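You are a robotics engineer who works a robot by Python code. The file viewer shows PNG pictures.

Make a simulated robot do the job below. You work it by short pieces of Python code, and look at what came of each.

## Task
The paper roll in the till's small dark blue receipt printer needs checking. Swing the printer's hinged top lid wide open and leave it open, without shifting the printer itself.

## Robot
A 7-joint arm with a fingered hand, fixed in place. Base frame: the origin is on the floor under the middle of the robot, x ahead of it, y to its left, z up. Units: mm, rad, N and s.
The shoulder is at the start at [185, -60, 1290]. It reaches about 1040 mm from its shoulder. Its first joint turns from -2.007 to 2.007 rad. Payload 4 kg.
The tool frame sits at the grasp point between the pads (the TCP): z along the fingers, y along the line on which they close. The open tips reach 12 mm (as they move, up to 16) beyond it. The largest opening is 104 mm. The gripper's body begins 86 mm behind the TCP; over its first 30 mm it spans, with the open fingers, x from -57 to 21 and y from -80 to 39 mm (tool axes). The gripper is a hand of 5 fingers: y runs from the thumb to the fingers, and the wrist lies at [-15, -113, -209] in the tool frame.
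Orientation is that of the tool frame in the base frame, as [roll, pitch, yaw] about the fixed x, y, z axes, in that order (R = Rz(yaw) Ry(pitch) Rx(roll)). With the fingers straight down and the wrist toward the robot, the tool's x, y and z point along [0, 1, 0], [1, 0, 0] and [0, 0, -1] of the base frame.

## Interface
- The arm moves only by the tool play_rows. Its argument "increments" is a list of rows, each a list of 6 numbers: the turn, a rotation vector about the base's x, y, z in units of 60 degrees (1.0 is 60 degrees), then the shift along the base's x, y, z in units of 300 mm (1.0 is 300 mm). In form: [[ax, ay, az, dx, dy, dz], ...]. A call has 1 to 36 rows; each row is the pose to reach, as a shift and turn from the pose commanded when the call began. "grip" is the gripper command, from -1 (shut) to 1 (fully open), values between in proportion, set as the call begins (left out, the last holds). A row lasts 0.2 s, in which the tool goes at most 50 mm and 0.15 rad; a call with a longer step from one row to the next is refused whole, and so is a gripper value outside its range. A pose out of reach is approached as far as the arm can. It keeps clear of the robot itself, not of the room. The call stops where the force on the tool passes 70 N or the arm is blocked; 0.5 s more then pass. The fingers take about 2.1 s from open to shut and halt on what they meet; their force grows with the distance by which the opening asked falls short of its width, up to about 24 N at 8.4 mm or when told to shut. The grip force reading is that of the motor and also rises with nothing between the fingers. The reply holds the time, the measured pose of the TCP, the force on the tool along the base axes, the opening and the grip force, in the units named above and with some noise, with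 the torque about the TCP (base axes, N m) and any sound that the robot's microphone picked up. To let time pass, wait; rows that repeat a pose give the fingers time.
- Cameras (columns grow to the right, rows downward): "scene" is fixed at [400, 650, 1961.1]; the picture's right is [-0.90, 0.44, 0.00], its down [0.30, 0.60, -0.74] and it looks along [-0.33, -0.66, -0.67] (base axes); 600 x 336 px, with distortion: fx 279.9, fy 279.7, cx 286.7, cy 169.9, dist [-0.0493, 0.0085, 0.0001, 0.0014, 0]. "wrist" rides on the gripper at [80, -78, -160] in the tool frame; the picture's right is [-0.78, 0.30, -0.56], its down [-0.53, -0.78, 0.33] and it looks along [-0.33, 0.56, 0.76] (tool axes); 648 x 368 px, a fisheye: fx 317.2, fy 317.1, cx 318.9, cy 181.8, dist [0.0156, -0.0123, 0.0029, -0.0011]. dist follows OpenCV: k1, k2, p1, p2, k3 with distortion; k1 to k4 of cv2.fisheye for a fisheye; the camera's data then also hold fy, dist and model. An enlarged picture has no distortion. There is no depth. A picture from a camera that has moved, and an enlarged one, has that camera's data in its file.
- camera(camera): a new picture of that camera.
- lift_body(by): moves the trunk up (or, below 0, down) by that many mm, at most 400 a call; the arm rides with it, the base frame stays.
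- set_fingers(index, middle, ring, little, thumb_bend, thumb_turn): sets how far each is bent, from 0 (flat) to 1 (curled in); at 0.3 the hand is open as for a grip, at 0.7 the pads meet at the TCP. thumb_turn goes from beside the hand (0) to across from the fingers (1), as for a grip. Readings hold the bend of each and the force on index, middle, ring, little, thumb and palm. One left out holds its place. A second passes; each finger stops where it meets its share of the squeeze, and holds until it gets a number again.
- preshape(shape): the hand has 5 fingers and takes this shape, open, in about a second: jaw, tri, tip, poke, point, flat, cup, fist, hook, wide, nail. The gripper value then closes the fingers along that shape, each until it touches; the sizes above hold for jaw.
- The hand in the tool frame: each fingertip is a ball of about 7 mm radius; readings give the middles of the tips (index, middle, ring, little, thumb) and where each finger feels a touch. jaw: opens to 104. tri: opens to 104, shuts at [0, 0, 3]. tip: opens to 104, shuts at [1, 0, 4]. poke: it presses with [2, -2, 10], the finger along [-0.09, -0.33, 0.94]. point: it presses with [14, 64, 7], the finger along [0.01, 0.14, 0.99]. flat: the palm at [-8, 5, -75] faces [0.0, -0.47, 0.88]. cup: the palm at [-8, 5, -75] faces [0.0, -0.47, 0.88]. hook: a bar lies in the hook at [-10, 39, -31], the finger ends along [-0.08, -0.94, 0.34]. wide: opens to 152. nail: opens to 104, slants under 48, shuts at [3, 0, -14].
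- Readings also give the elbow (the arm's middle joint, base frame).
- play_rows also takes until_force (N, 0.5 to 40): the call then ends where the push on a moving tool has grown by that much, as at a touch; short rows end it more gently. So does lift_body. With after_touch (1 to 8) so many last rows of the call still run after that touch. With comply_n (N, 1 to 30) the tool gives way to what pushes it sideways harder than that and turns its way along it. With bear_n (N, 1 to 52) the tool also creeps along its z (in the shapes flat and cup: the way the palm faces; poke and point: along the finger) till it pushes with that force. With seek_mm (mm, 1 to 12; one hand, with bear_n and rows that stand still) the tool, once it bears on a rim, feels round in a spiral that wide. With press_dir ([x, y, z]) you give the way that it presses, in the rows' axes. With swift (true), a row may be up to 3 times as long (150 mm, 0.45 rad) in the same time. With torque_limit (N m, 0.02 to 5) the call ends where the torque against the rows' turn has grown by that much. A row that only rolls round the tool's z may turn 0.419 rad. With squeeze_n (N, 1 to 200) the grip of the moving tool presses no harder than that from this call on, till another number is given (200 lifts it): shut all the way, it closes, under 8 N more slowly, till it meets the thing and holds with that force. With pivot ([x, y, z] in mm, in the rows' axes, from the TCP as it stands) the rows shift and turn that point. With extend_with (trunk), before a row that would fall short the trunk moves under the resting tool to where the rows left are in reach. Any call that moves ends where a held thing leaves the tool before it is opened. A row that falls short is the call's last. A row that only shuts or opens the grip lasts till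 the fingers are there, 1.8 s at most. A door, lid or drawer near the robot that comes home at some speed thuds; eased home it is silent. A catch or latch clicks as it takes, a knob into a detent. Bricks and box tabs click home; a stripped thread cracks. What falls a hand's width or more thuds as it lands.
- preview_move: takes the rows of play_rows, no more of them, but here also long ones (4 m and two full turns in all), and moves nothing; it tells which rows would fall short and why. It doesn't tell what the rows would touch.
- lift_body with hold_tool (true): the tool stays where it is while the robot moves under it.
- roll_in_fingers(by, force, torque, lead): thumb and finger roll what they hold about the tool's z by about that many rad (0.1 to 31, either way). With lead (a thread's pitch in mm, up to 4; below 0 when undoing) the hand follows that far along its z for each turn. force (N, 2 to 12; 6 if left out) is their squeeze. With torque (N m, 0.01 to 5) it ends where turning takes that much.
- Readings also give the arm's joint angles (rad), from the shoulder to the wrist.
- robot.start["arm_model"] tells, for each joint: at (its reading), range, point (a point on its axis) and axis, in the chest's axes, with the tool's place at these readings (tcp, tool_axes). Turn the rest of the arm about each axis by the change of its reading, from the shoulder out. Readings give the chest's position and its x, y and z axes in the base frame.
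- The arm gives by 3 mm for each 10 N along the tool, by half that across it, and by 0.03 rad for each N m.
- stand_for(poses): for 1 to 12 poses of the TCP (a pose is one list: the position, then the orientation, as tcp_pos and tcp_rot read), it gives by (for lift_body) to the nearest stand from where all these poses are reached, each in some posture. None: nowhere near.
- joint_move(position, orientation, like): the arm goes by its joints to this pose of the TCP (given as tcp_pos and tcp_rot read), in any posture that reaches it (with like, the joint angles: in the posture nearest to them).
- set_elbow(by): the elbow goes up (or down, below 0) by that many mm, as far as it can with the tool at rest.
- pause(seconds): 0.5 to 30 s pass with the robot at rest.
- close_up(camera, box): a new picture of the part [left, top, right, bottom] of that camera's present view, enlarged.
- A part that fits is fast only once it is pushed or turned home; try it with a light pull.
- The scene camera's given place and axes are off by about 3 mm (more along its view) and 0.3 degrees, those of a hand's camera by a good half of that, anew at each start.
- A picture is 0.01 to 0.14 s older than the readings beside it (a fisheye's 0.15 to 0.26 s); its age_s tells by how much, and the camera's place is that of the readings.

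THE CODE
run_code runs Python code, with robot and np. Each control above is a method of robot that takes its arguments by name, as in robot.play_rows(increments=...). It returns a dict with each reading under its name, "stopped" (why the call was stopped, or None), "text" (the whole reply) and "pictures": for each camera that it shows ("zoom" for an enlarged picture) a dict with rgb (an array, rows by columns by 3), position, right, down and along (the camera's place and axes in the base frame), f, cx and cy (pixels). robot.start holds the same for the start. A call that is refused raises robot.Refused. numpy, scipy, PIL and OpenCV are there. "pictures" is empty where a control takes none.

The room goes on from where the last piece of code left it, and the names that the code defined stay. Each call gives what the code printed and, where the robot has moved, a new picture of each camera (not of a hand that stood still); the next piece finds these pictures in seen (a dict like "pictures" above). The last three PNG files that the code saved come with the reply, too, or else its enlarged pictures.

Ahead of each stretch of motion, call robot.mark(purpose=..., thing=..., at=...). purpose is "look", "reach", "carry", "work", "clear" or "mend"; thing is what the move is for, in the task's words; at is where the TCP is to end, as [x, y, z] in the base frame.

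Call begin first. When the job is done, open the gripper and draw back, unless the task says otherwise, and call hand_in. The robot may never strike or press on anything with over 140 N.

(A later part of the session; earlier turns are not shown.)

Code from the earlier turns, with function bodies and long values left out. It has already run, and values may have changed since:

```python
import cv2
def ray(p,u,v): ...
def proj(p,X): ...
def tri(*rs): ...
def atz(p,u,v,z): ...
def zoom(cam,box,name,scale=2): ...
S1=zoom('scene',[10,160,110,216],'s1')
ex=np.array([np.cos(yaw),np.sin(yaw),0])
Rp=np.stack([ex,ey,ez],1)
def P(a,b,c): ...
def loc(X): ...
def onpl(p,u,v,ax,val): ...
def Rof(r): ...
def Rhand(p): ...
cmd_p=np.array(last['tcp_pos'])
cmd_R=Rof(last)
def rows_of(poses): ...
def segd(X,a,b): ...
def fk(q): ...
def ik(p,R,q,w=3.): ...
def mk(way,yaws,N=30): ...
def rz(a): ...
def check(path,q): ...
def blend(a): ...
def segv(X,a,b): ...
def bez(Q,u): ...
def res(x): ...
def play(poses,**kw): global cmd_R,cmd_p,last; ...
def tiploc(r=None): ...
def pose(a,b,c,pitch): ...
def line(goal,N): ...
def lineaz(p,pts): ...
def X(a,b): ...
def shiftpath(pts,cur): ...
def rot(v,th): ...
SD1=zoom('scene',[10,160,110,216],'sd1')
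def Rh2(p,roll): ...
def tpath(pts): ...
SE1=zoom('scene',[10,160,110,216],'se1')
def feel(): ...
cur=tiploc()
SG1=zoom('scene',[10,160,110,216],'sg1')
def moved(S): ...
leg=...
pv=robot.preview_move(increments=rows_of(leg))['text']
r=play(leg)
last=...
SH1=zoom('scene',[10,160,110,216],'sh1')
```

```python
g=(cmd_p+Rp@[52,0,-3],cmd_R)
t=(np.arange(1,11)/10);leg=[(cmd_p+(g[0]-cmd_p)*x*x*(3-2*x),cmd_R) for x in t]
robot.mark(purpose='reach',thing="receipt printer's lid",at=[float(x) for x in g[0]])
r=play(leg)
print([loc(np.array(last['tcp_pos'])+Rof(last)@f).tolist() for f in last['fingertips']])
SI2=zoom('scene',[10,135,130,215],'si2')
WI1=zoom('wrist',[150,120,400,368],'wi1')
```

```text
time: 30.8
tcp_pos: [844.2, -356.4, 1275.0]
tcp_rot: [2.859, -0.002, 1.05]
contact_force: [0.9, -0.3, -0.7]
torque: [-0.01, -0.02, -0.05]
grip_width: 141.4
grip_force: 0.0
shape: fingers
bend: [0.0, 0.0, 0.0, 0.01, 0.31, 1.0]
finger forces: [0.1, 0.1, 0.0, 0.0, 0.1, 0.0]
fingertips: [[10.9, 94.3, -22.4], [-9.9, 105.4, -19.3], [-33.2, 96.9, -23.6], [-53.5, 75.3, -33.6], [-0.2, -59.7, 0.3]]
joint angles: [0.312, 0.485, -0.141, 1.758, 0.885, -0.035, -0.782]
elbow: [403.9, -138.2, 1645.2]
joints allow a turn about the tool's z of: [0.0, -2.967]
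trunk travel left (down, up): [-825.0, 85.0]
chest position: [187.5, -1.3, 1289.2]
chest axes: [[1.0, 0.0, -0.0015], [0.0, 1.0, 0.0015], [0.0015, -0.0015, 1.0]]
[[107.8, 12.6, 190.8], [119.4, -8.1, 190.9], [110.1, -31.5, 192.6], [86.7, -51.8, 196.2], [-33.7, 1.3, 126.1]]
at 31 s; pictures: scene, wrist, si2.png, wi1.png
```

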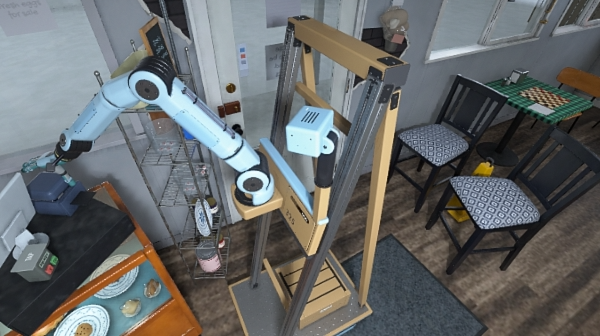

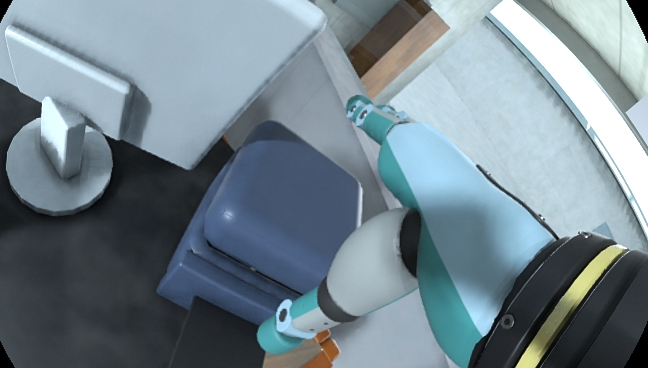

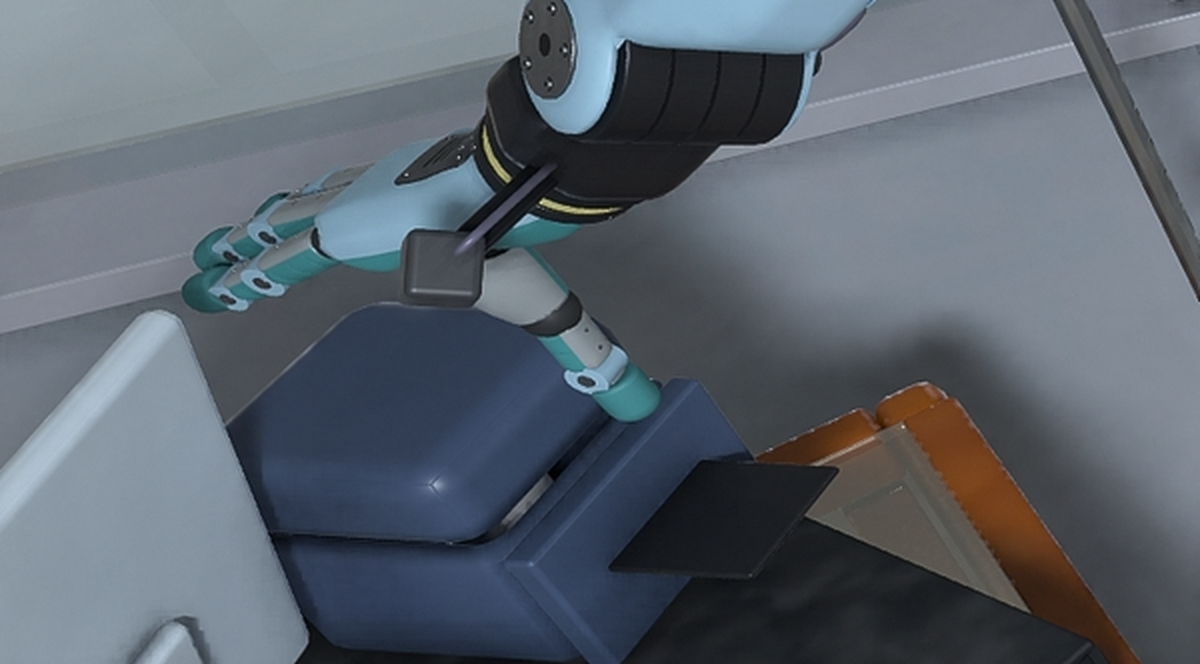

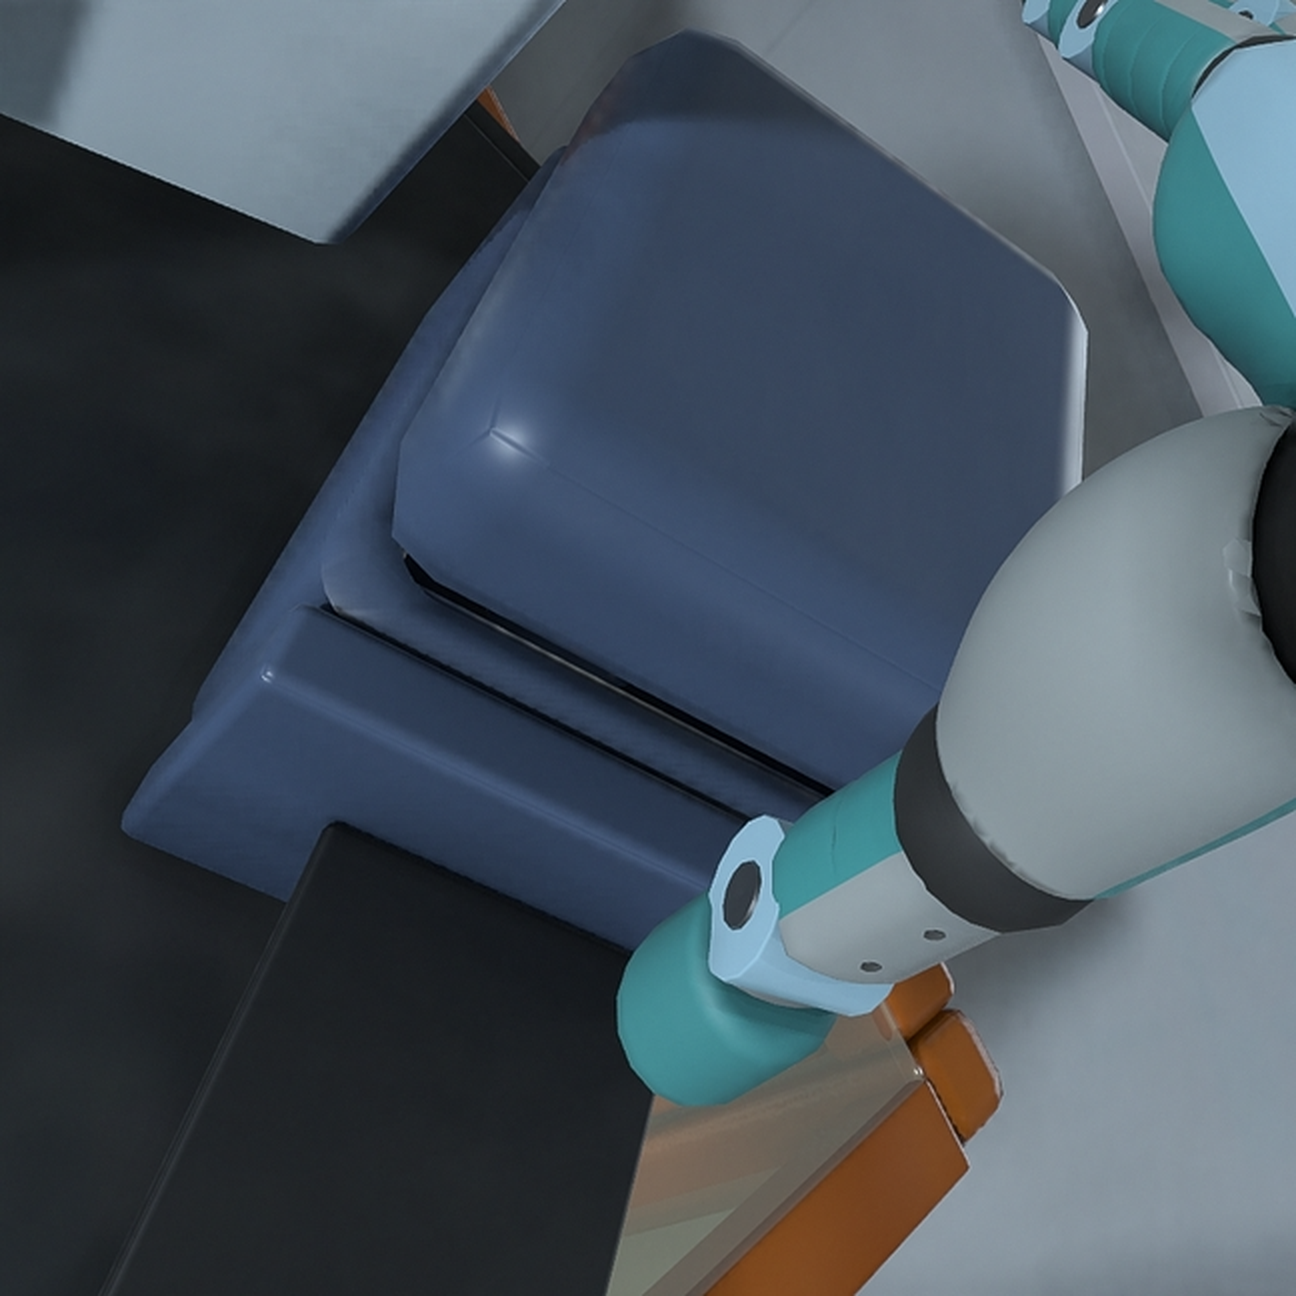

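```python
print('IP hub',loc(tri(ray(WI1,742,895),ray(SI2,586,381))[0]),tri(ray(WI1,742,895),ray(SI2,586,381))[1])
for n,q in {'tip':(635,397),'IP':(597,371),'MCP':(553,312),'base':(510,275)}.items(): print(n,onpl(SI2,*q,1,2))
for n,q in {'tip':(690,1020),'IP':(795,925),'MCP':(990,815),'base':(1180,640)}.items(): print(n,onpl(WI1,*q,1,2))
print('hub w',onpl(WI1,742,895,1,13))
W=seen['wrist']
print('screen top corner',loc(tri(ray(W,326,20),ray(SI2,160,314))[0]),'cam',loc(W['position']))
print('lid corner',loc(tri(ray(WI1,492,430),ray(SI2,434,485))[0]))
print('lid rear',[onpl(WI1,*q,2,122) for q in [(735,45),(1055,278)]])
```

```text
IP hub [-31.6  10.5 144.8] [0.0, 0.0]
tip [-38.4   2.  126.9]
IP [-29.6   2.  142.6]
MCP [-29.9   2.  178.3]
base [-23.    2.  199.4]
tip [-37.2   2.  123.3]
IP [-31.2   2.  143. ]
MCP [-29.1   2.  176.3]
base [-20.4   2.  202.2]
hub w [-34.   13.  149.6]
screen top corner [ 42.8  74.7 241.5] cam [-95.7  80.5 275.1]
lid corner [ 25.6  51.8 118.3]
lid rear [array([140.6,  43.4, 122. ]), array([141. , -46.6, 122. ])]
at 31 s; pictures: none, as the robot has not moved
```

```python
robot.mark(purpose='reach',thing="receipt printer's lid",at=[float(x) for x in cmd_p+Rp@[22,0,-38]])
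last=robot.set_fingers(thumb_bend=.45);print(last['bend'],last['fingertips'][4])
def thloc(): return loc(np.array(last['tcp_pos'])+Rof(last)@np.array(last['fingertips'][4]))
cur=thloc();print(cur)
assert cur[0]<-5
goal=np.array([-1,1,89.])
t=np.arange(1,7)/6
leg=shiftpath([cur+(goal-cur)*np.array([x**1.5,x,x*x*(3-2*x)]) for x in t],cur)
r=play(leg);print(thloc())
SJ2=zoom('scene',[10,150,120,215],'sj2')
WJ1=zoom('wrist',[170,140,400,368],'wj1')
```

```text
[0.0, 0.0, 0.0, 0.0, 0.32, 1.0] [-2.3, -51.9, 3.1]
[-25.4  -0.2 125.4]
time: 34.0
tcp_pos: [864.3, -367.2, 1239.2]
tcp_rot: [2.859, -0.002, 1.05]
contact_force: [-0.7, 0.1, 0.9]
torque: [-0.01, -0.02, 0.01]
grip_width: 136.1
grip_force: 0.0
shape: fingers
bend: [0.0, 0.0, 0.0, 0.0, 0.32, 1.0]
finger forces: [0.0, 0.1, 0.0, 0.0, 0.0, 0.0]
fingertips: [[10.9, 94.2, -23.1], [-9.9, 105.4, -19.3], [-33.2, 96.9, -23.6], [-54.0, 76.3, -37.0], [-1.9, -52.5, 2.4]]
joint angles: [0.405, 0.574, -0.021, 1.705, 0.834, -0.096, -0.763]
elbow: [427.7, -165.8, 1624.6]
joints allow a turn about the tool's z of: [0.175, -2.443]
trunk travel left (down, up): [-825.0, 85.0]
chest position: [187.5, -1.4, 1289.2]
chest axes: [[1.0, 0.0, -0.0015], [0.0, 1.0, 0.0015], [0.0015, -0.0015, 1.0]]
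[-3.4  0.3 90.3]
at 34 s; pictures: scene, wrist, sj2.png, wj1.png
```

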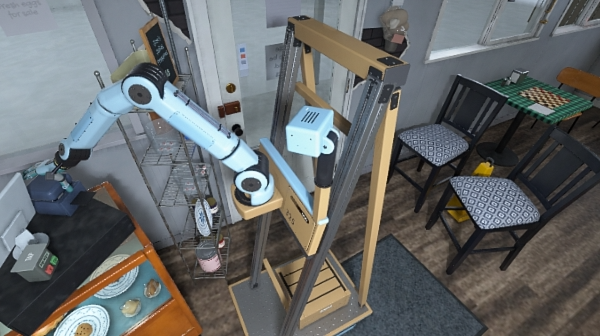

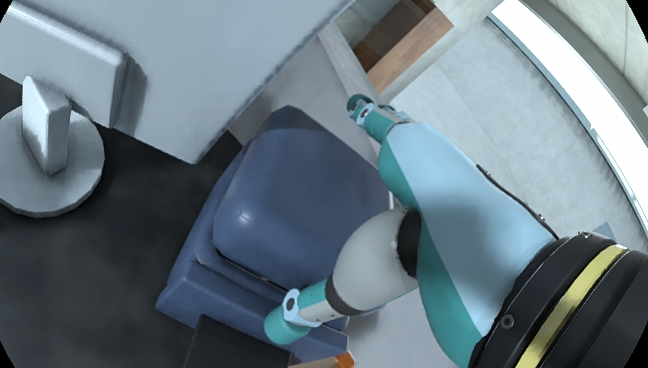

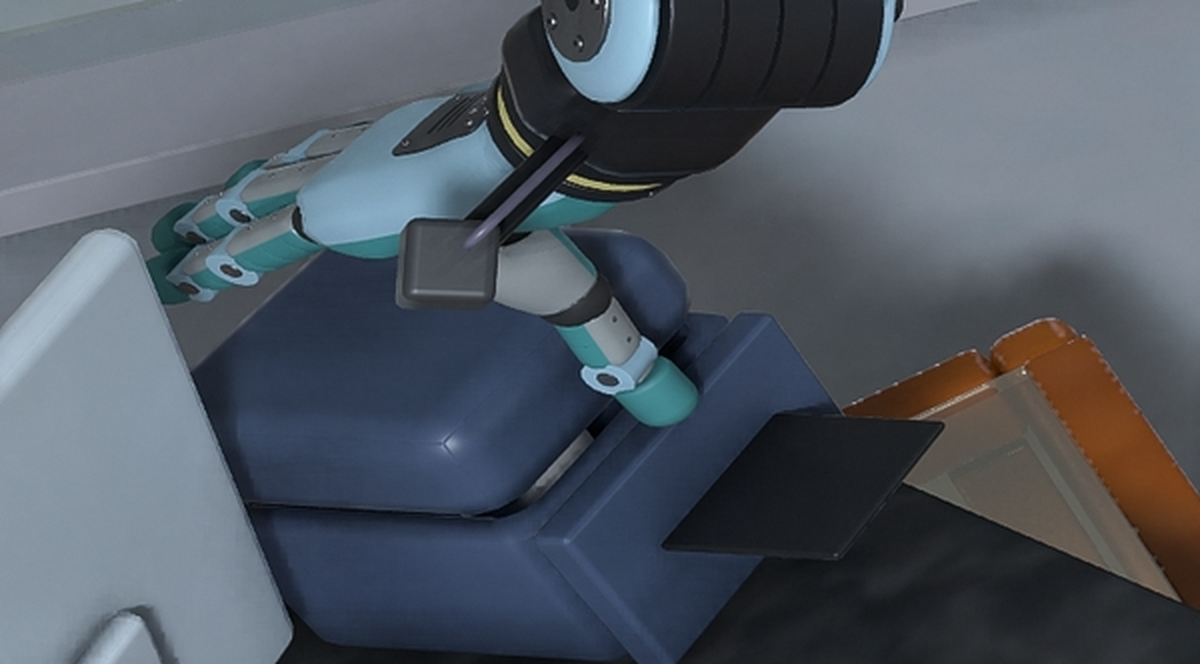

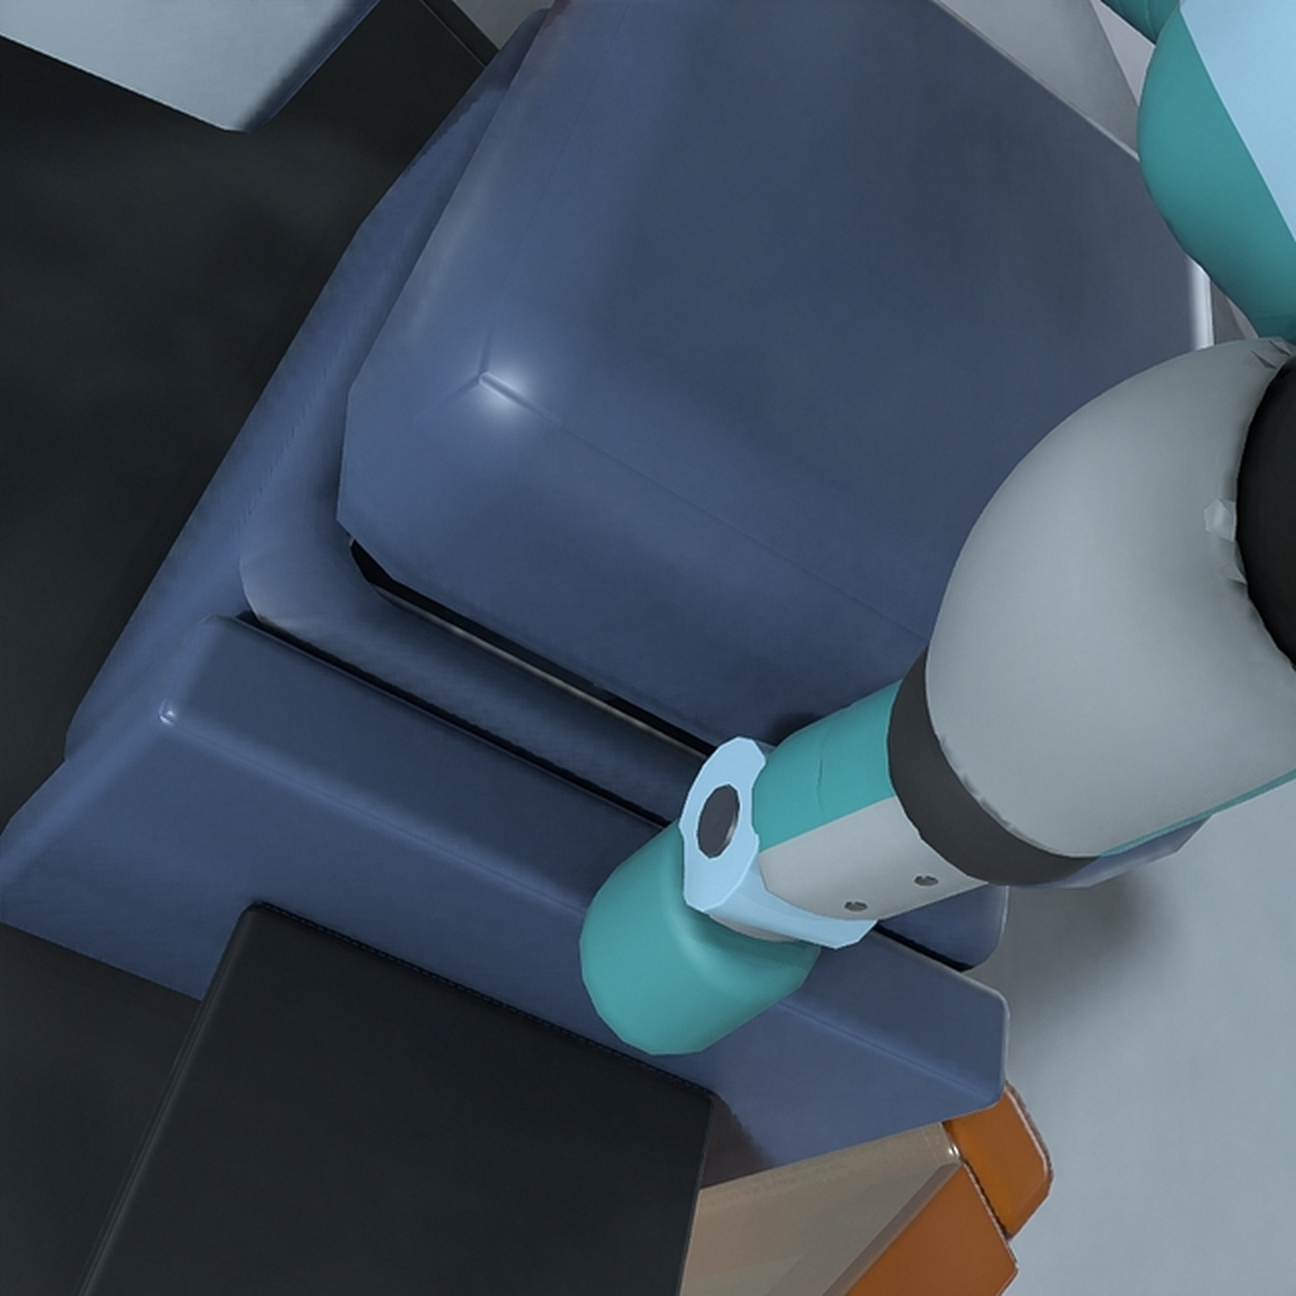

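```python
print('IP hub',loc(tri(ray(WJ1,718,820),ray(SJ2,607,379))[0]))
for n,q in {'tip':(665,398),'IP':(620,368),'MCP':(580,305)}.items(): print(n,onpl(SJ2,*q,1,1))
for n,q in {'tip':(660,965),'IP':(775,850),'MCP':(990,770)}.items(): print(n,onpl(WJ1,*q,1,1))
print(loc(WJ1['position']),{k:last[k] for k in ['bend','fingertips','grip_width']})
print('lid corner',loc(tri(ray(WJ1,484,377),ray(SJ2,446,444))[0]), 'panel',loc(tri(ray(WJ1,167,713),ray(SJ2,566,543))[0]))
```

```text
IP hub [ -1.9  10.2 110.4]
tip [-6.5  1.  90.8]
IP [  2.2   1.  106.3]
MCP [ -1.5   1.  139.1]
tip [-7.8  1.  88.1]
IP [ -0.6   1.  107.7]
MCP [ -3.4   1.  142.1]
[-72.7  82.1 239.7] {'bend': [0.0, 0.0, 0.0, 0.0, 0.32, 1.0], 'fingertips': [[10.9, 94.2, -23.1], [-9.9, 105.4, -19.3], [-33.2, 96.9, -23.6], [-54.0, 76.3, -37.0], [-1.9, -52.5, 2.4]], 'grip_width': 136.1}
lid corner [ 24.9  52.1 118.6] panel [ 1.1 58.5 74.3]
at 34 s; pictures: none, as the robot has not moved
```

```python
thb=np.array(last['fingertips'][4])
def Rt(tilt): return Rhand(28.1-tilt)
def thpath(pts):
    off=(cmd_p+cmd_R@thb)-P(*thloc())
    return [(P(a,b,c)+off-Rt(t)@thb,Rt(t)) for a,b,c,t in pts]
cur=thloc()
e=np.array([.05,.17,.33,.5,.67,.83,.95,1])
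leg=thpath([(cur[0]+(1-cur[0])*x*x,.5,cur[2]+(89.5-cur[2])*x,16.1+33*x) for x in e])
pv=robot.preview_move(increments=rows_of(leg))['text'];print(pv);assert 'every row' in pv
robot.mark(purpose='reach',thing="receipt printer's lid",at=[float(x) for x in leg[-1][0]+6*ex])
r=play(leg);cur=thloc();print(cur)
if not r['stopped'] and max(r['finger forces'])<.5:
    leg=thpath([(a,.5,89,49.1) for a in np.r_[cur[0]+.8:14:.7]])
    r=play(leg,until_force=1.5)
def feel():
    R=Rof(last);p=np.array(last['tcp_pos']);T=Rp.T@last['torque'];F=Rp.T@last['contact_force']
    print('thumb',thloc(),'touch',[None if t is None else loc(p+R@np.array(t,float)).tolist() for t in last.get('touch',[])])
    print('F',F.round(2),'T',T.round(3),'tcp',loc(p))
feel()
SK1=zoom('scene',[10,160,110,216],'sk1');moved(SK1)
WK1=zoom('wrist',[170,140,400,368],'wk1')
```

```text
every row is in reach
fingertips at the last pose, as now bent (base frame): [[899.0, -373.0, 1349.0], [897.0, -396.0, 1355.0], [878.0, -412.0, 1351.0], [847.0, -419.0, 1343.0], [825.0, -346.0, 1220.0]]
time: 36.1
tcp_pos: [855.3, -358.9, 1262.3]
tcp_rot: [2.29, 0.0, 1.045]
contact_force: [-0.7, -0.1, -0.1]
torque: [0.02, -0.02, 0.01]
grip_width: 136.3
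grip_force: 0.0
shape: fingers
bend: [0.0, 0.0, 0.0, 0.0, 0.32, 1.0]
finger forces: [0.1, 0.0, 0.1, 0.0, 0.0, 0.0]
fingertips: [[10.9, 94.2, -23.1], [-9.9, 105.4, -19.3], [-33.2, 96.9, -23.6], [-55.7, 76.1, -35.9], [-1.9, -52.5, 2.4]]
joint angles: [0.827, 0.668, 0.543, 2.005, 0.182, -1.012, -0.415]
elbow: [396.0, -259.7, 1601.4]
joints allow a turn about the tool's z of: [5.76, -5.934]
trunk travel left (down, up): [-825.0, 85.0]
chest position: [187.7, -1.8, 1289.3]
chest axes: [[1.0, 0.0, -0.0015], [0.0, 1.0, 0.0016], [0.0015, -0.0016, 1.0]]
[ 1.6  3.2 89.2]
time: 39.8
tcp_pos: [861.3, -366.9, 1261.7]
tcp_rot: [2.29, -0.003, 1.046]
contact_force: [-0.5, 0.5, 0.2]
torque: [0.03, -0.02, 0.04]
grip_width: 137.9
grip_force: 0.0
shape: fingers
bend: [0.0, 0.0, 0.0, 0.0, 0.32, 1.0]
finger forces: [0.1, 0.0, 0.0, 0.0, 0.1, 0.0]
fingertips: [[10.9, 94.2, -23.1], [-9.9, 105.4, -19.3], [-33.2, 96.9, -23.6], [-55.7, 76.1, -35.9], [1.3, -56.7, 3.0]]
joint angles: [0.826, 0.679, 0.538, 1.977, 0.176, -0.995, -0.415]
elbow: [398.0, -262.0, 1600.7]
joints allow a turn about the tool's z of: [5.76, -5.934]
trunk travel left (down, up): [-825.0, 85.0]
chest position: [187.7, -1.8, 1289.3]
chest axes: [[1.0, 0.0, -0.0015], [0.0, 1.0, 0.0017], [0.0015, -0.0017, 1.0]]
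stopped in row 16: the force on the tool changed by as much as was asked; the commanded pose now lies on the row's line, as far along as the tool got
thumb [ 8.5  2.5 85.1] touch []
F [-0.68  0.18  0.2 ] T [ 0.036 -0.002  0.04 ] tcp [ 43.6   1.1 129.7]
printer shift px (3.4 px/mm) [(-7, 0, 0.99), (-5, 0, 0.99), (-7, 0, 0.97)]
at 40 s; pictures: scene, wrist, sk1.png, wk1.png
```

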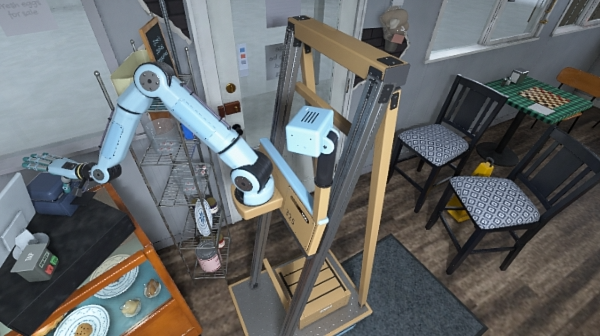

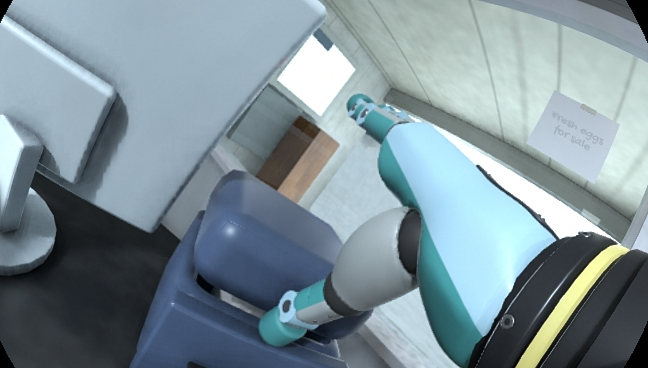

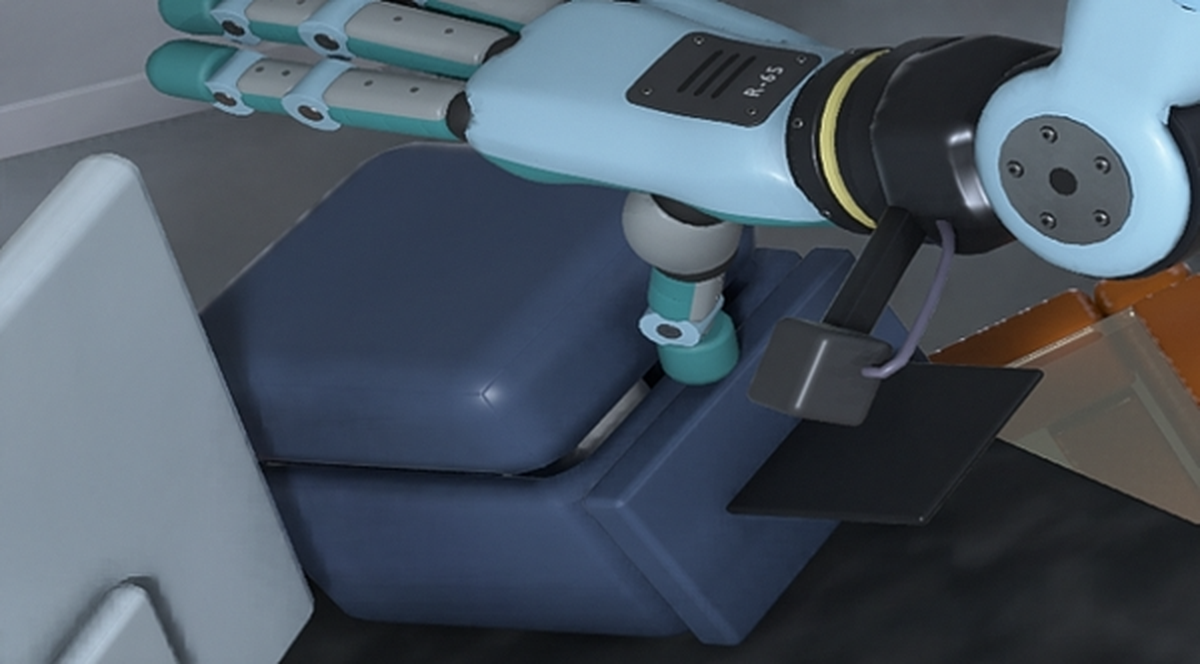

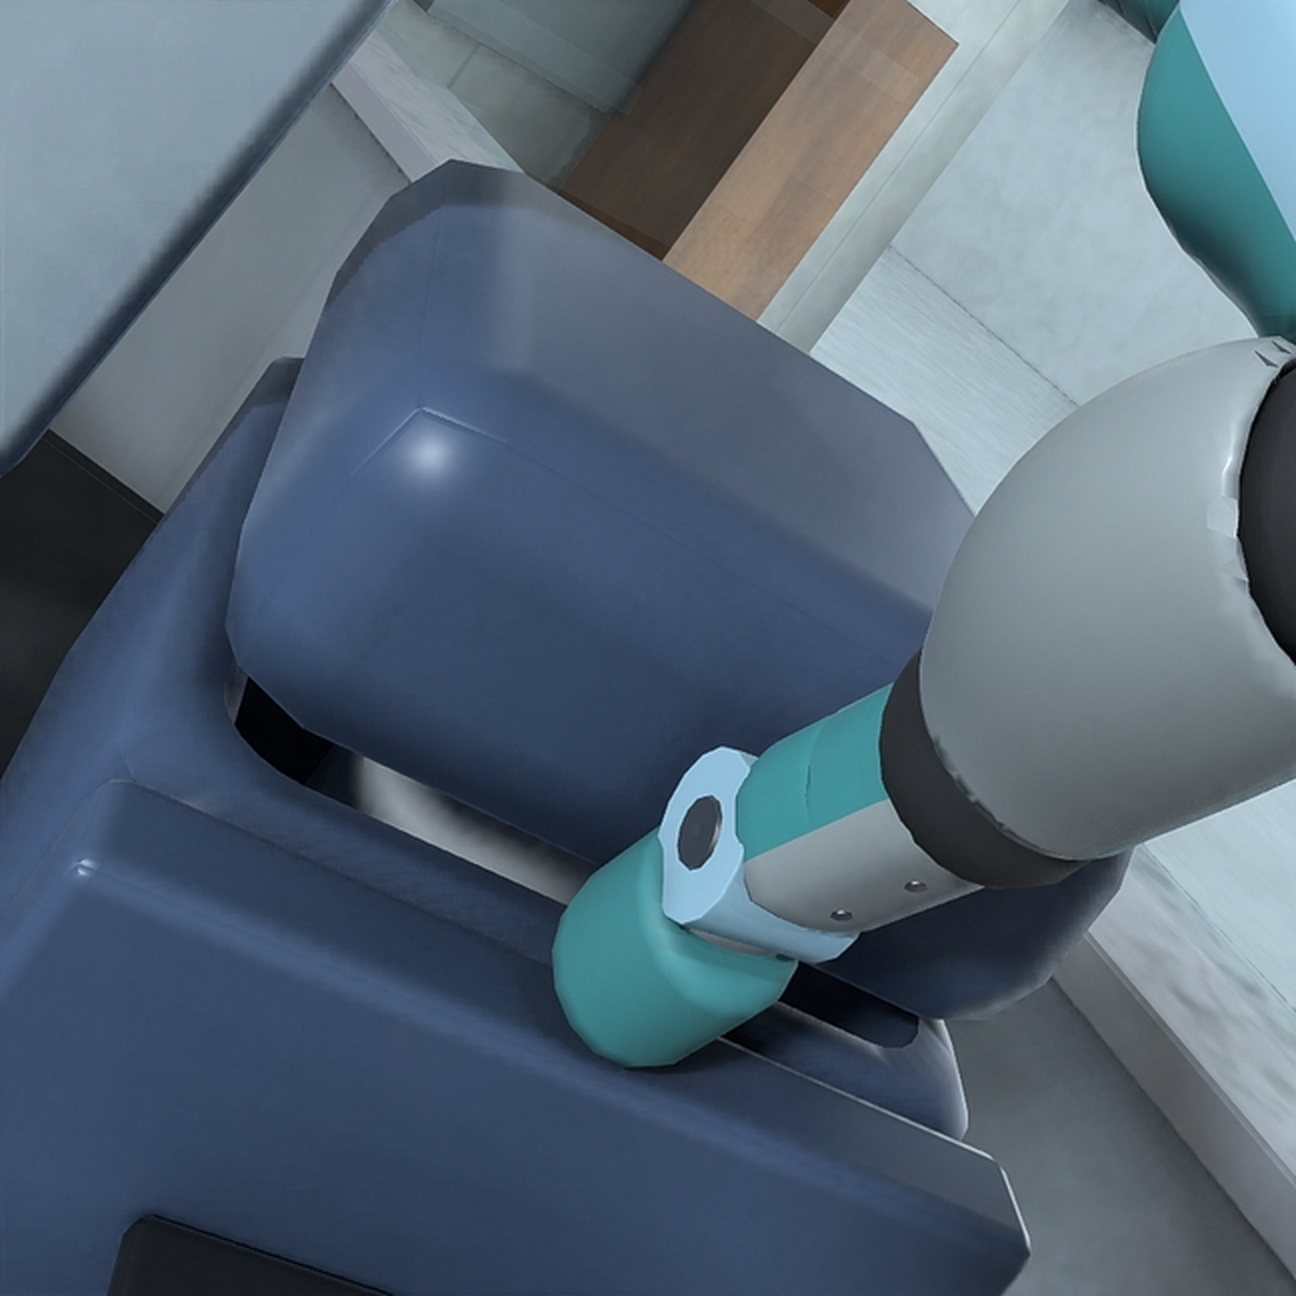

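```python
thb=np.array(last['fingertips'][4]);H=np.array([140.,79.])
cur=thloc();v0=np.array([cur[0]+.8,cur[2]+1.5])-H
pts=[(cur[0]+.4,cur[1],cur[2]+1,49.1)]
for th in [0,0,0,0,.3,.8,1.5,2.3,3.2,4.2,5.3,6.4,7.4,8.3,9]:
    a,c=H+rot(v0,th);pts.append((a,cur[1],c,49.1))
leg=thpath(pts)
robot.mark(purpose='work',thing="receipt printer's lid",at=[float(x) for x in leg[-1][0]])
r=play(leg,bear_n=2.7,press_dir=[float(x) for x in ex]);feel()
SL1=zoom('scene',[10,160,110,216],'sl1');moved(SL1)
WL1=zoom('wrist',[170,140,400,368],'wl1')
```

```text
time: 43.6
tcp_pos: [867.1, -371.3, 1283.0]
tcp_rot: [2.284, 0.008, 1.05]
contact_force: [-2.1, -1.1, 0.1]
torque: [0.0, 0.12, 0.05]
grip_width: 143.8
grip_force: 0.6
shape: fingers
bend: [0.0, 0.0, 0.0, 0.0, 0.32, 1.0]
finger forces: [0.0, 0.0, 0.0, 0.1, 2.2, 0.0]
fingertips: [[10.9, 94.2, -23.1], [-9.9, 105.4, -19.3], [-33.2, 96.9, -23.6], [-55.7, 76.1, -35.9], [3.7, -62.3, 1.4]]
touch: [-, -, -, -, [3.9, -57.3, 4.9]]
joint angles: [0.822, 0.648, 0.534, 1.951, 0.19, -0.946, -0.426]
elbow: [395.1, -253.6, 1605.2]
joints allow a turn about the tool's z of: [5.76, -1.222]
trunk travel left (down, up): [-825.0, 85.0]
chest position: [187.5, -1.8, 1289.4]
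chest axes: [[1.0, 0.0, -0.0013], [0.0, 1.0, 0.0017], [0.0013, -0.0017, 1.0]]
thumb [ 11.1   3.3 102.9] touch [None, None, None, None, [17.0, 3.6, 104.4]]
F [-1.27 -2.    0.1 ] T [-0.06   0.104  0.05 ] tcp [5.08e+01 1.00e-01 1.51e+02]
printer shift px (3.4 px/mm) [(-7, 0, 0.99), (-5, 0, 0.99), (-7, 0, 0.97)]
at 44 s; pictures: scene, wrist, sl1.png, wl1.png
```

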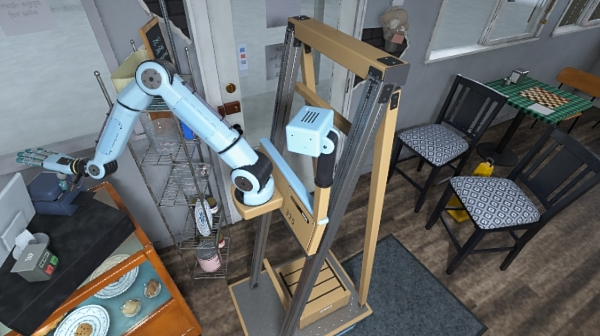

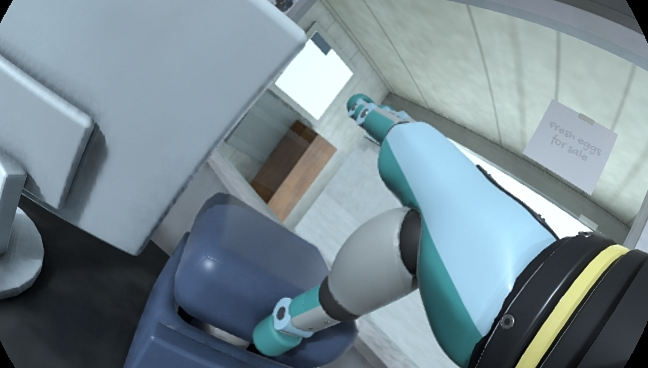

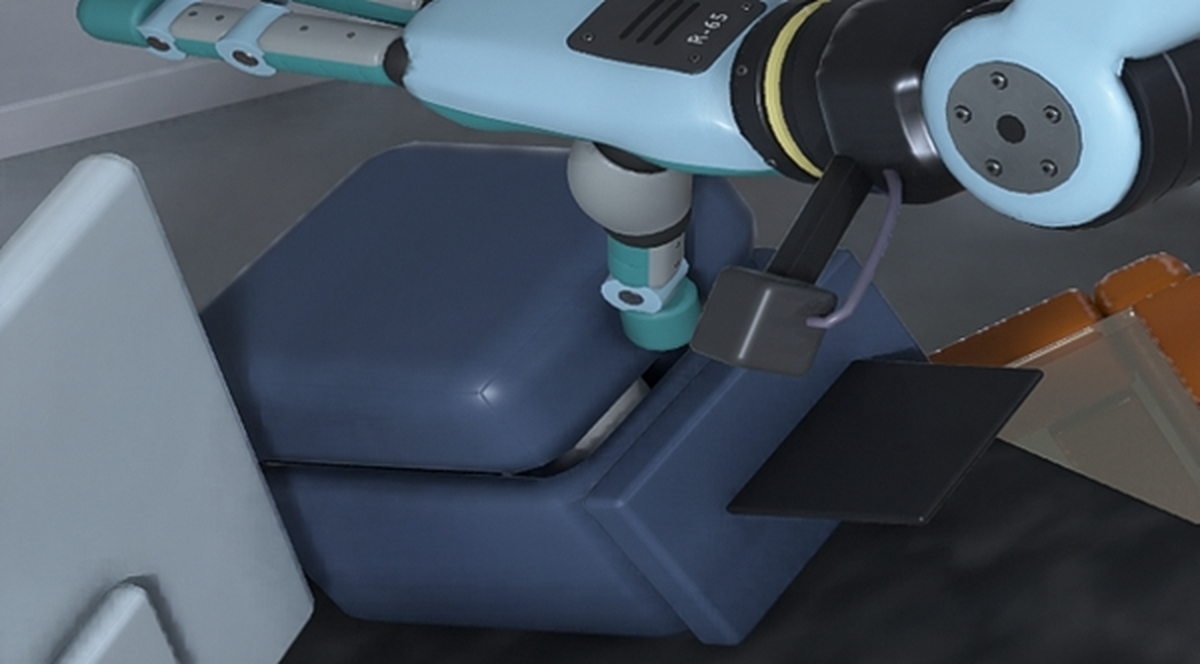

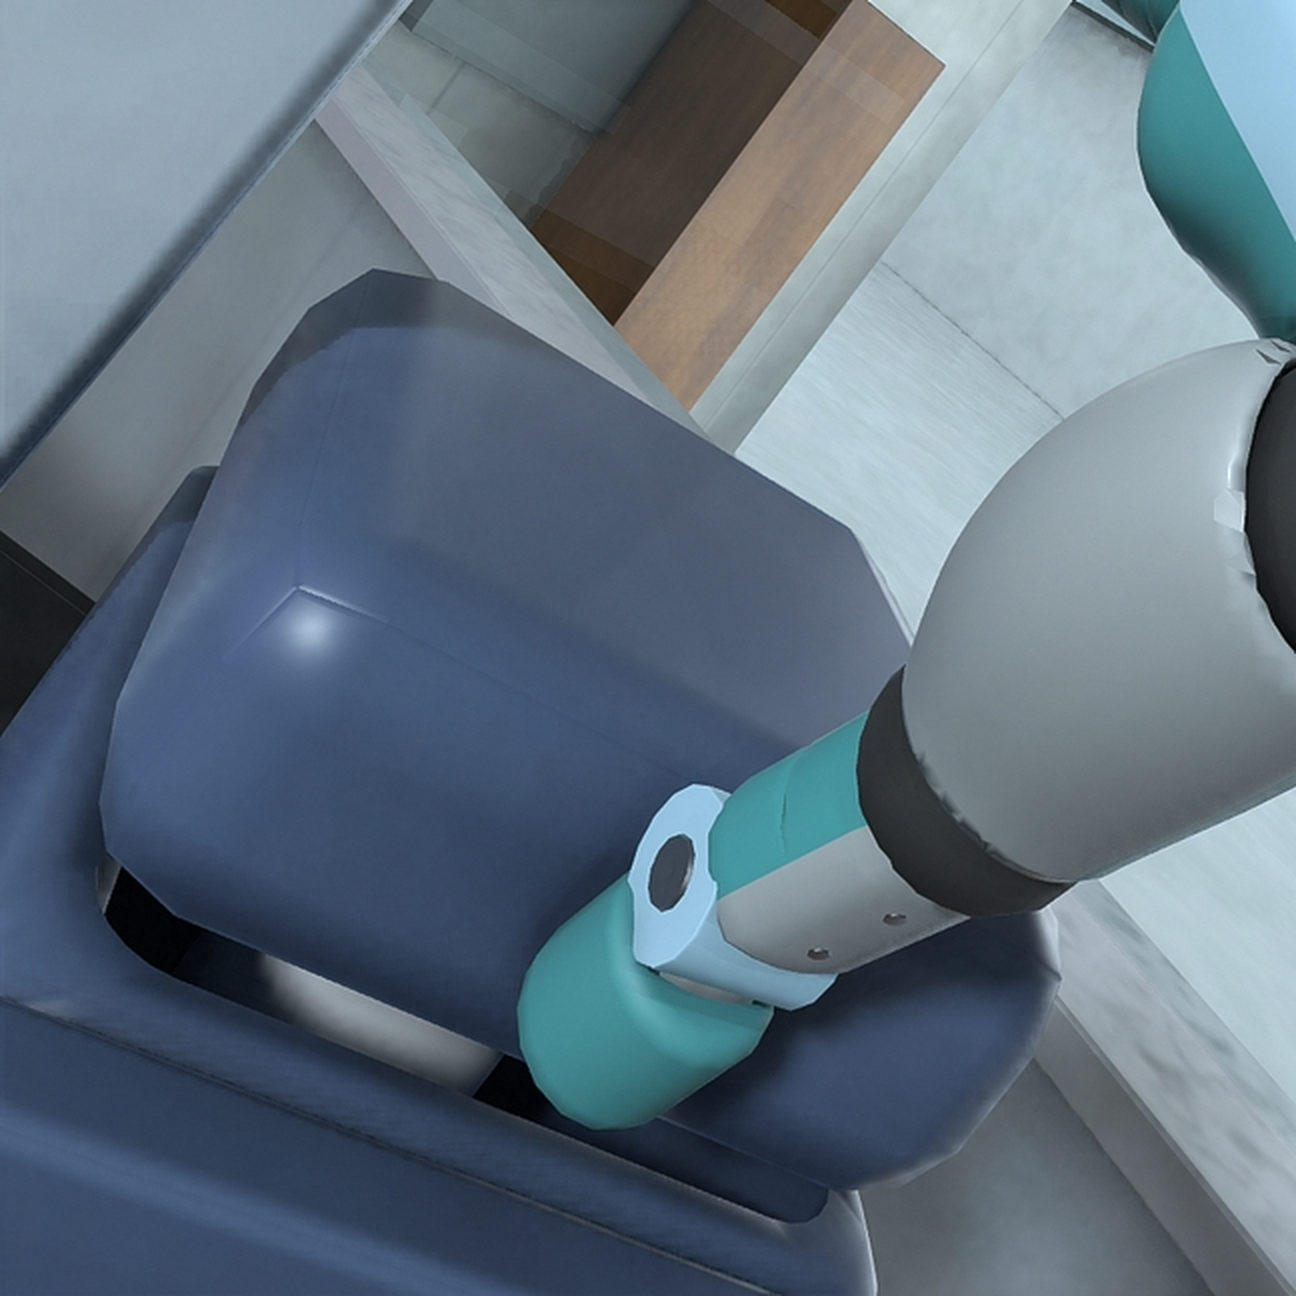

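```python
thb=np.array(last['fingertips'][4])
cur=thloc();v0=np.array([cur[0]+2.5,cur[2]+1.])-H
pts=[(cur[0]+d,cur[1],cur[2]+d*.4,49.1) for d in (.8,1.6,2.3,2.5,2.5,2.5)]
for th in [.2,.5,.9,1.4,2,2.6,3.2,3.8,4.4,5,5.5,6,6,6,6]:
    a,c=H+rot(v0,th);pts.append((a+min(th,3)*.3,cur[1],c,49.1))
leg=thpath(pts)
robot.mark(purpose='work',thing="receipt printer's lid",at=[float(x) for x in leg[-1][0]])
r=play(leg,bear_n=3.3,press_dir=[float(x) for x in ex]);feel()
SM1=zoom('scene',[10,160,110,216],'sm1');moved(SM1)
WM1=zoom('wrist',[170,140,400,368],'wm1')
```

```text
time: 48.4
tcp_pos: [869.2, -371.1, 1296.5]
tcp_rot: [2.287, 0.004, 1.051]
contact_force: [-2.7, 0.6, -1.9]
mean force: [-3.21, 0.97, -1.16]
torque: [0.0, 0.13, 0.03]
grip_width: 145.7
grip_force: 1.4
shape: fingers
bend: [0.0, 0.0, 0.0, 0.0, 0.32, 1.0]
finger forces: [0.0, 0.0, 0.0, 0.0, 3.1, 0.1]
fingertips: [[10.9, 94.2, -23.1], [-9.9, 105.4, -19.3], [-33.2, 96.9, -23.6], [-55.7, 76.1, -35.9], [3.8, -63.8, -1.0]]
touch: [-, -, -, -, [3.4, -61.0, 4.0]]
joint angles: [0.822, 0.627, 0.534, 1.937, 0.201, -0.911, -0.426]
elbow: [389.3, -246.9, 1612.5]
joints allow a turn about the tool's z of: [5.76, -1.047]
trunk travel left (down, up): [-825.0, 85.0]
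chest position: [187.5, -1.7, 1289.4]
chest axes: [[1.0, 0.0, -0.0014], [0.0, 1.0, 0.0016], [0.0014, -0.0016, 1.0]]
thumb [  9.9   4.8 117. ] touch [None, None, None, None, [15.5, 4.4, 115.8]]
F [-2.64 -0.83 -1.9 ] T [-0.065  0.113  0.03 ] tcp [ 52.6   1.4 164.5]
printer shift px (3.4 px/mm) [(-7, 0, 0.99), (-5, 0, 0.99), (-7, 0, 0.97)]
at 48 s; pictures: scene, wrist, sm1.png, wm1.png
```

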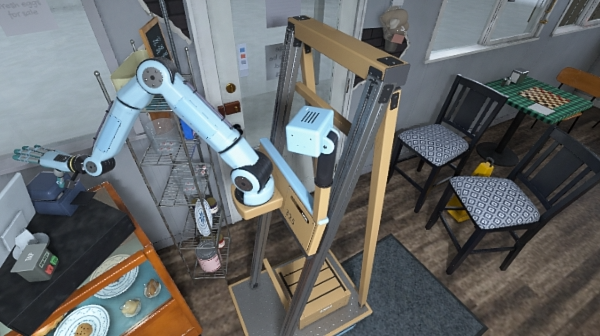

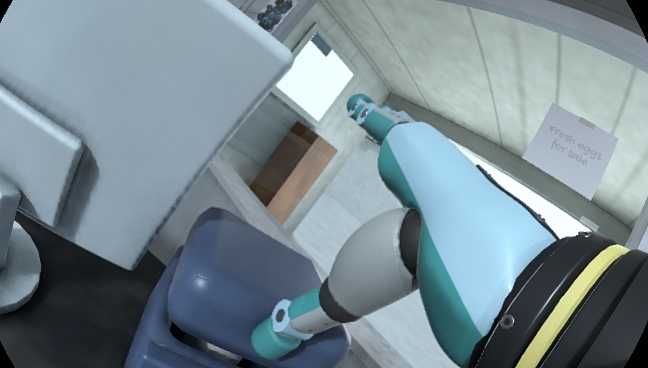

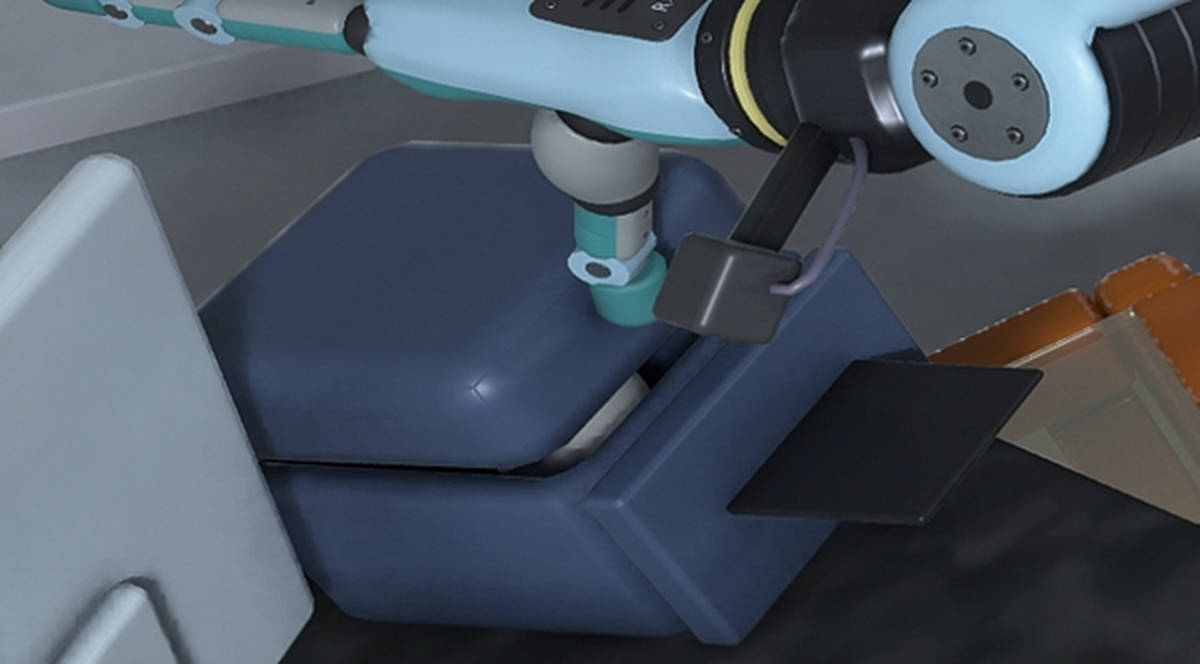

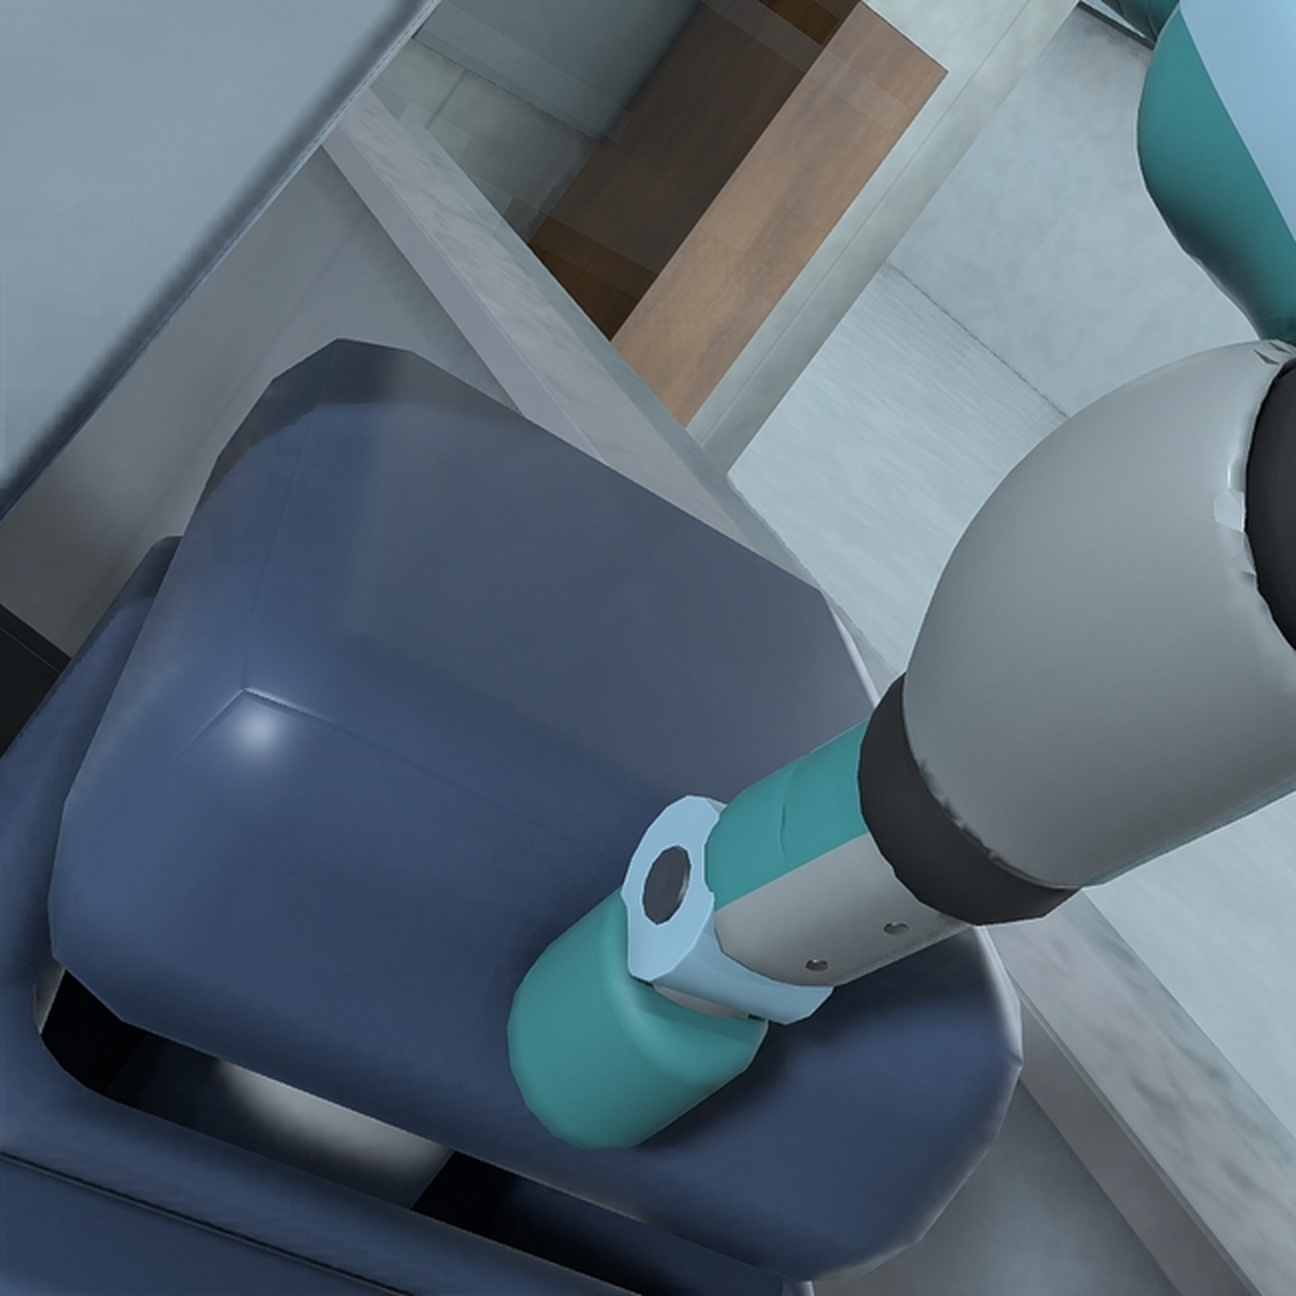

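```python
def track(S,box,ref=SH1,m=25):
    a=cv2.cvtColor(ref['rgb'],cv2.COLOR_RGB2GRAY);b=cv2.cvtColor(S['rgb'],cv2.COLOR_RGB2GRAY);x0,y0,x1,y1=box
    mm=cv2.matchTemplate(b[y0-m:y1+m,x0-m:x1+m],a[y0:y1,x0:x1],cv2.TM_CCOEFF_NORMED);_,v,_,l=cv2.minMaxLoc(mm);return (l[0]-m,l[1]-m,round(v,2))
for n,S in dict(S1=S1,SD1=SD1,SE1=SE1,SG1=SG1,SK1=SK1,SL1=SL1,SM1=SM1).items(): print(n,track(S,(465,378,510,415)),track(S,(370,135,430,175)))
print(proj(S1,[P(23,52,120),P(23,52,124),P(27,52,120)]))
import time;time.sleep(2)
SN1=zoom('scene',[10,160,110,216],'sn1');print('later',track(SN1,(465,378,510,415)))
WN=zoom('wrist',[60,20,330,330],'wn')
WN2=zoom('wrist',[130,230,260,368],'wn2')
```

```text
S1 (7, 0, 0.99) (-17, 12, 0.76)
SD1 (-5, -8, 0.98) (-20, 10, 0.78)
SE1 (6, 0, 0.99) (-11, 9, 0.69)
SG1 (-3, -3, 0.99) (-22, 9, 0.76)
SK1 (0, 0, 1.0) (-21, 10, 0.77)
SL1 (-2, -1, 0.99) (-25, 11, 0.77)
SM1 (-8, -6, 0.98) (-22, 8, 0.71)
[[485.20091984 391.77029446]
 [477.67961715 383.11041478]
 [473.0924185  391.16350157]]
later (-8, -6, 0.98)
at 48 s; pictures: sn1.png, wn.png, wn2.png
```

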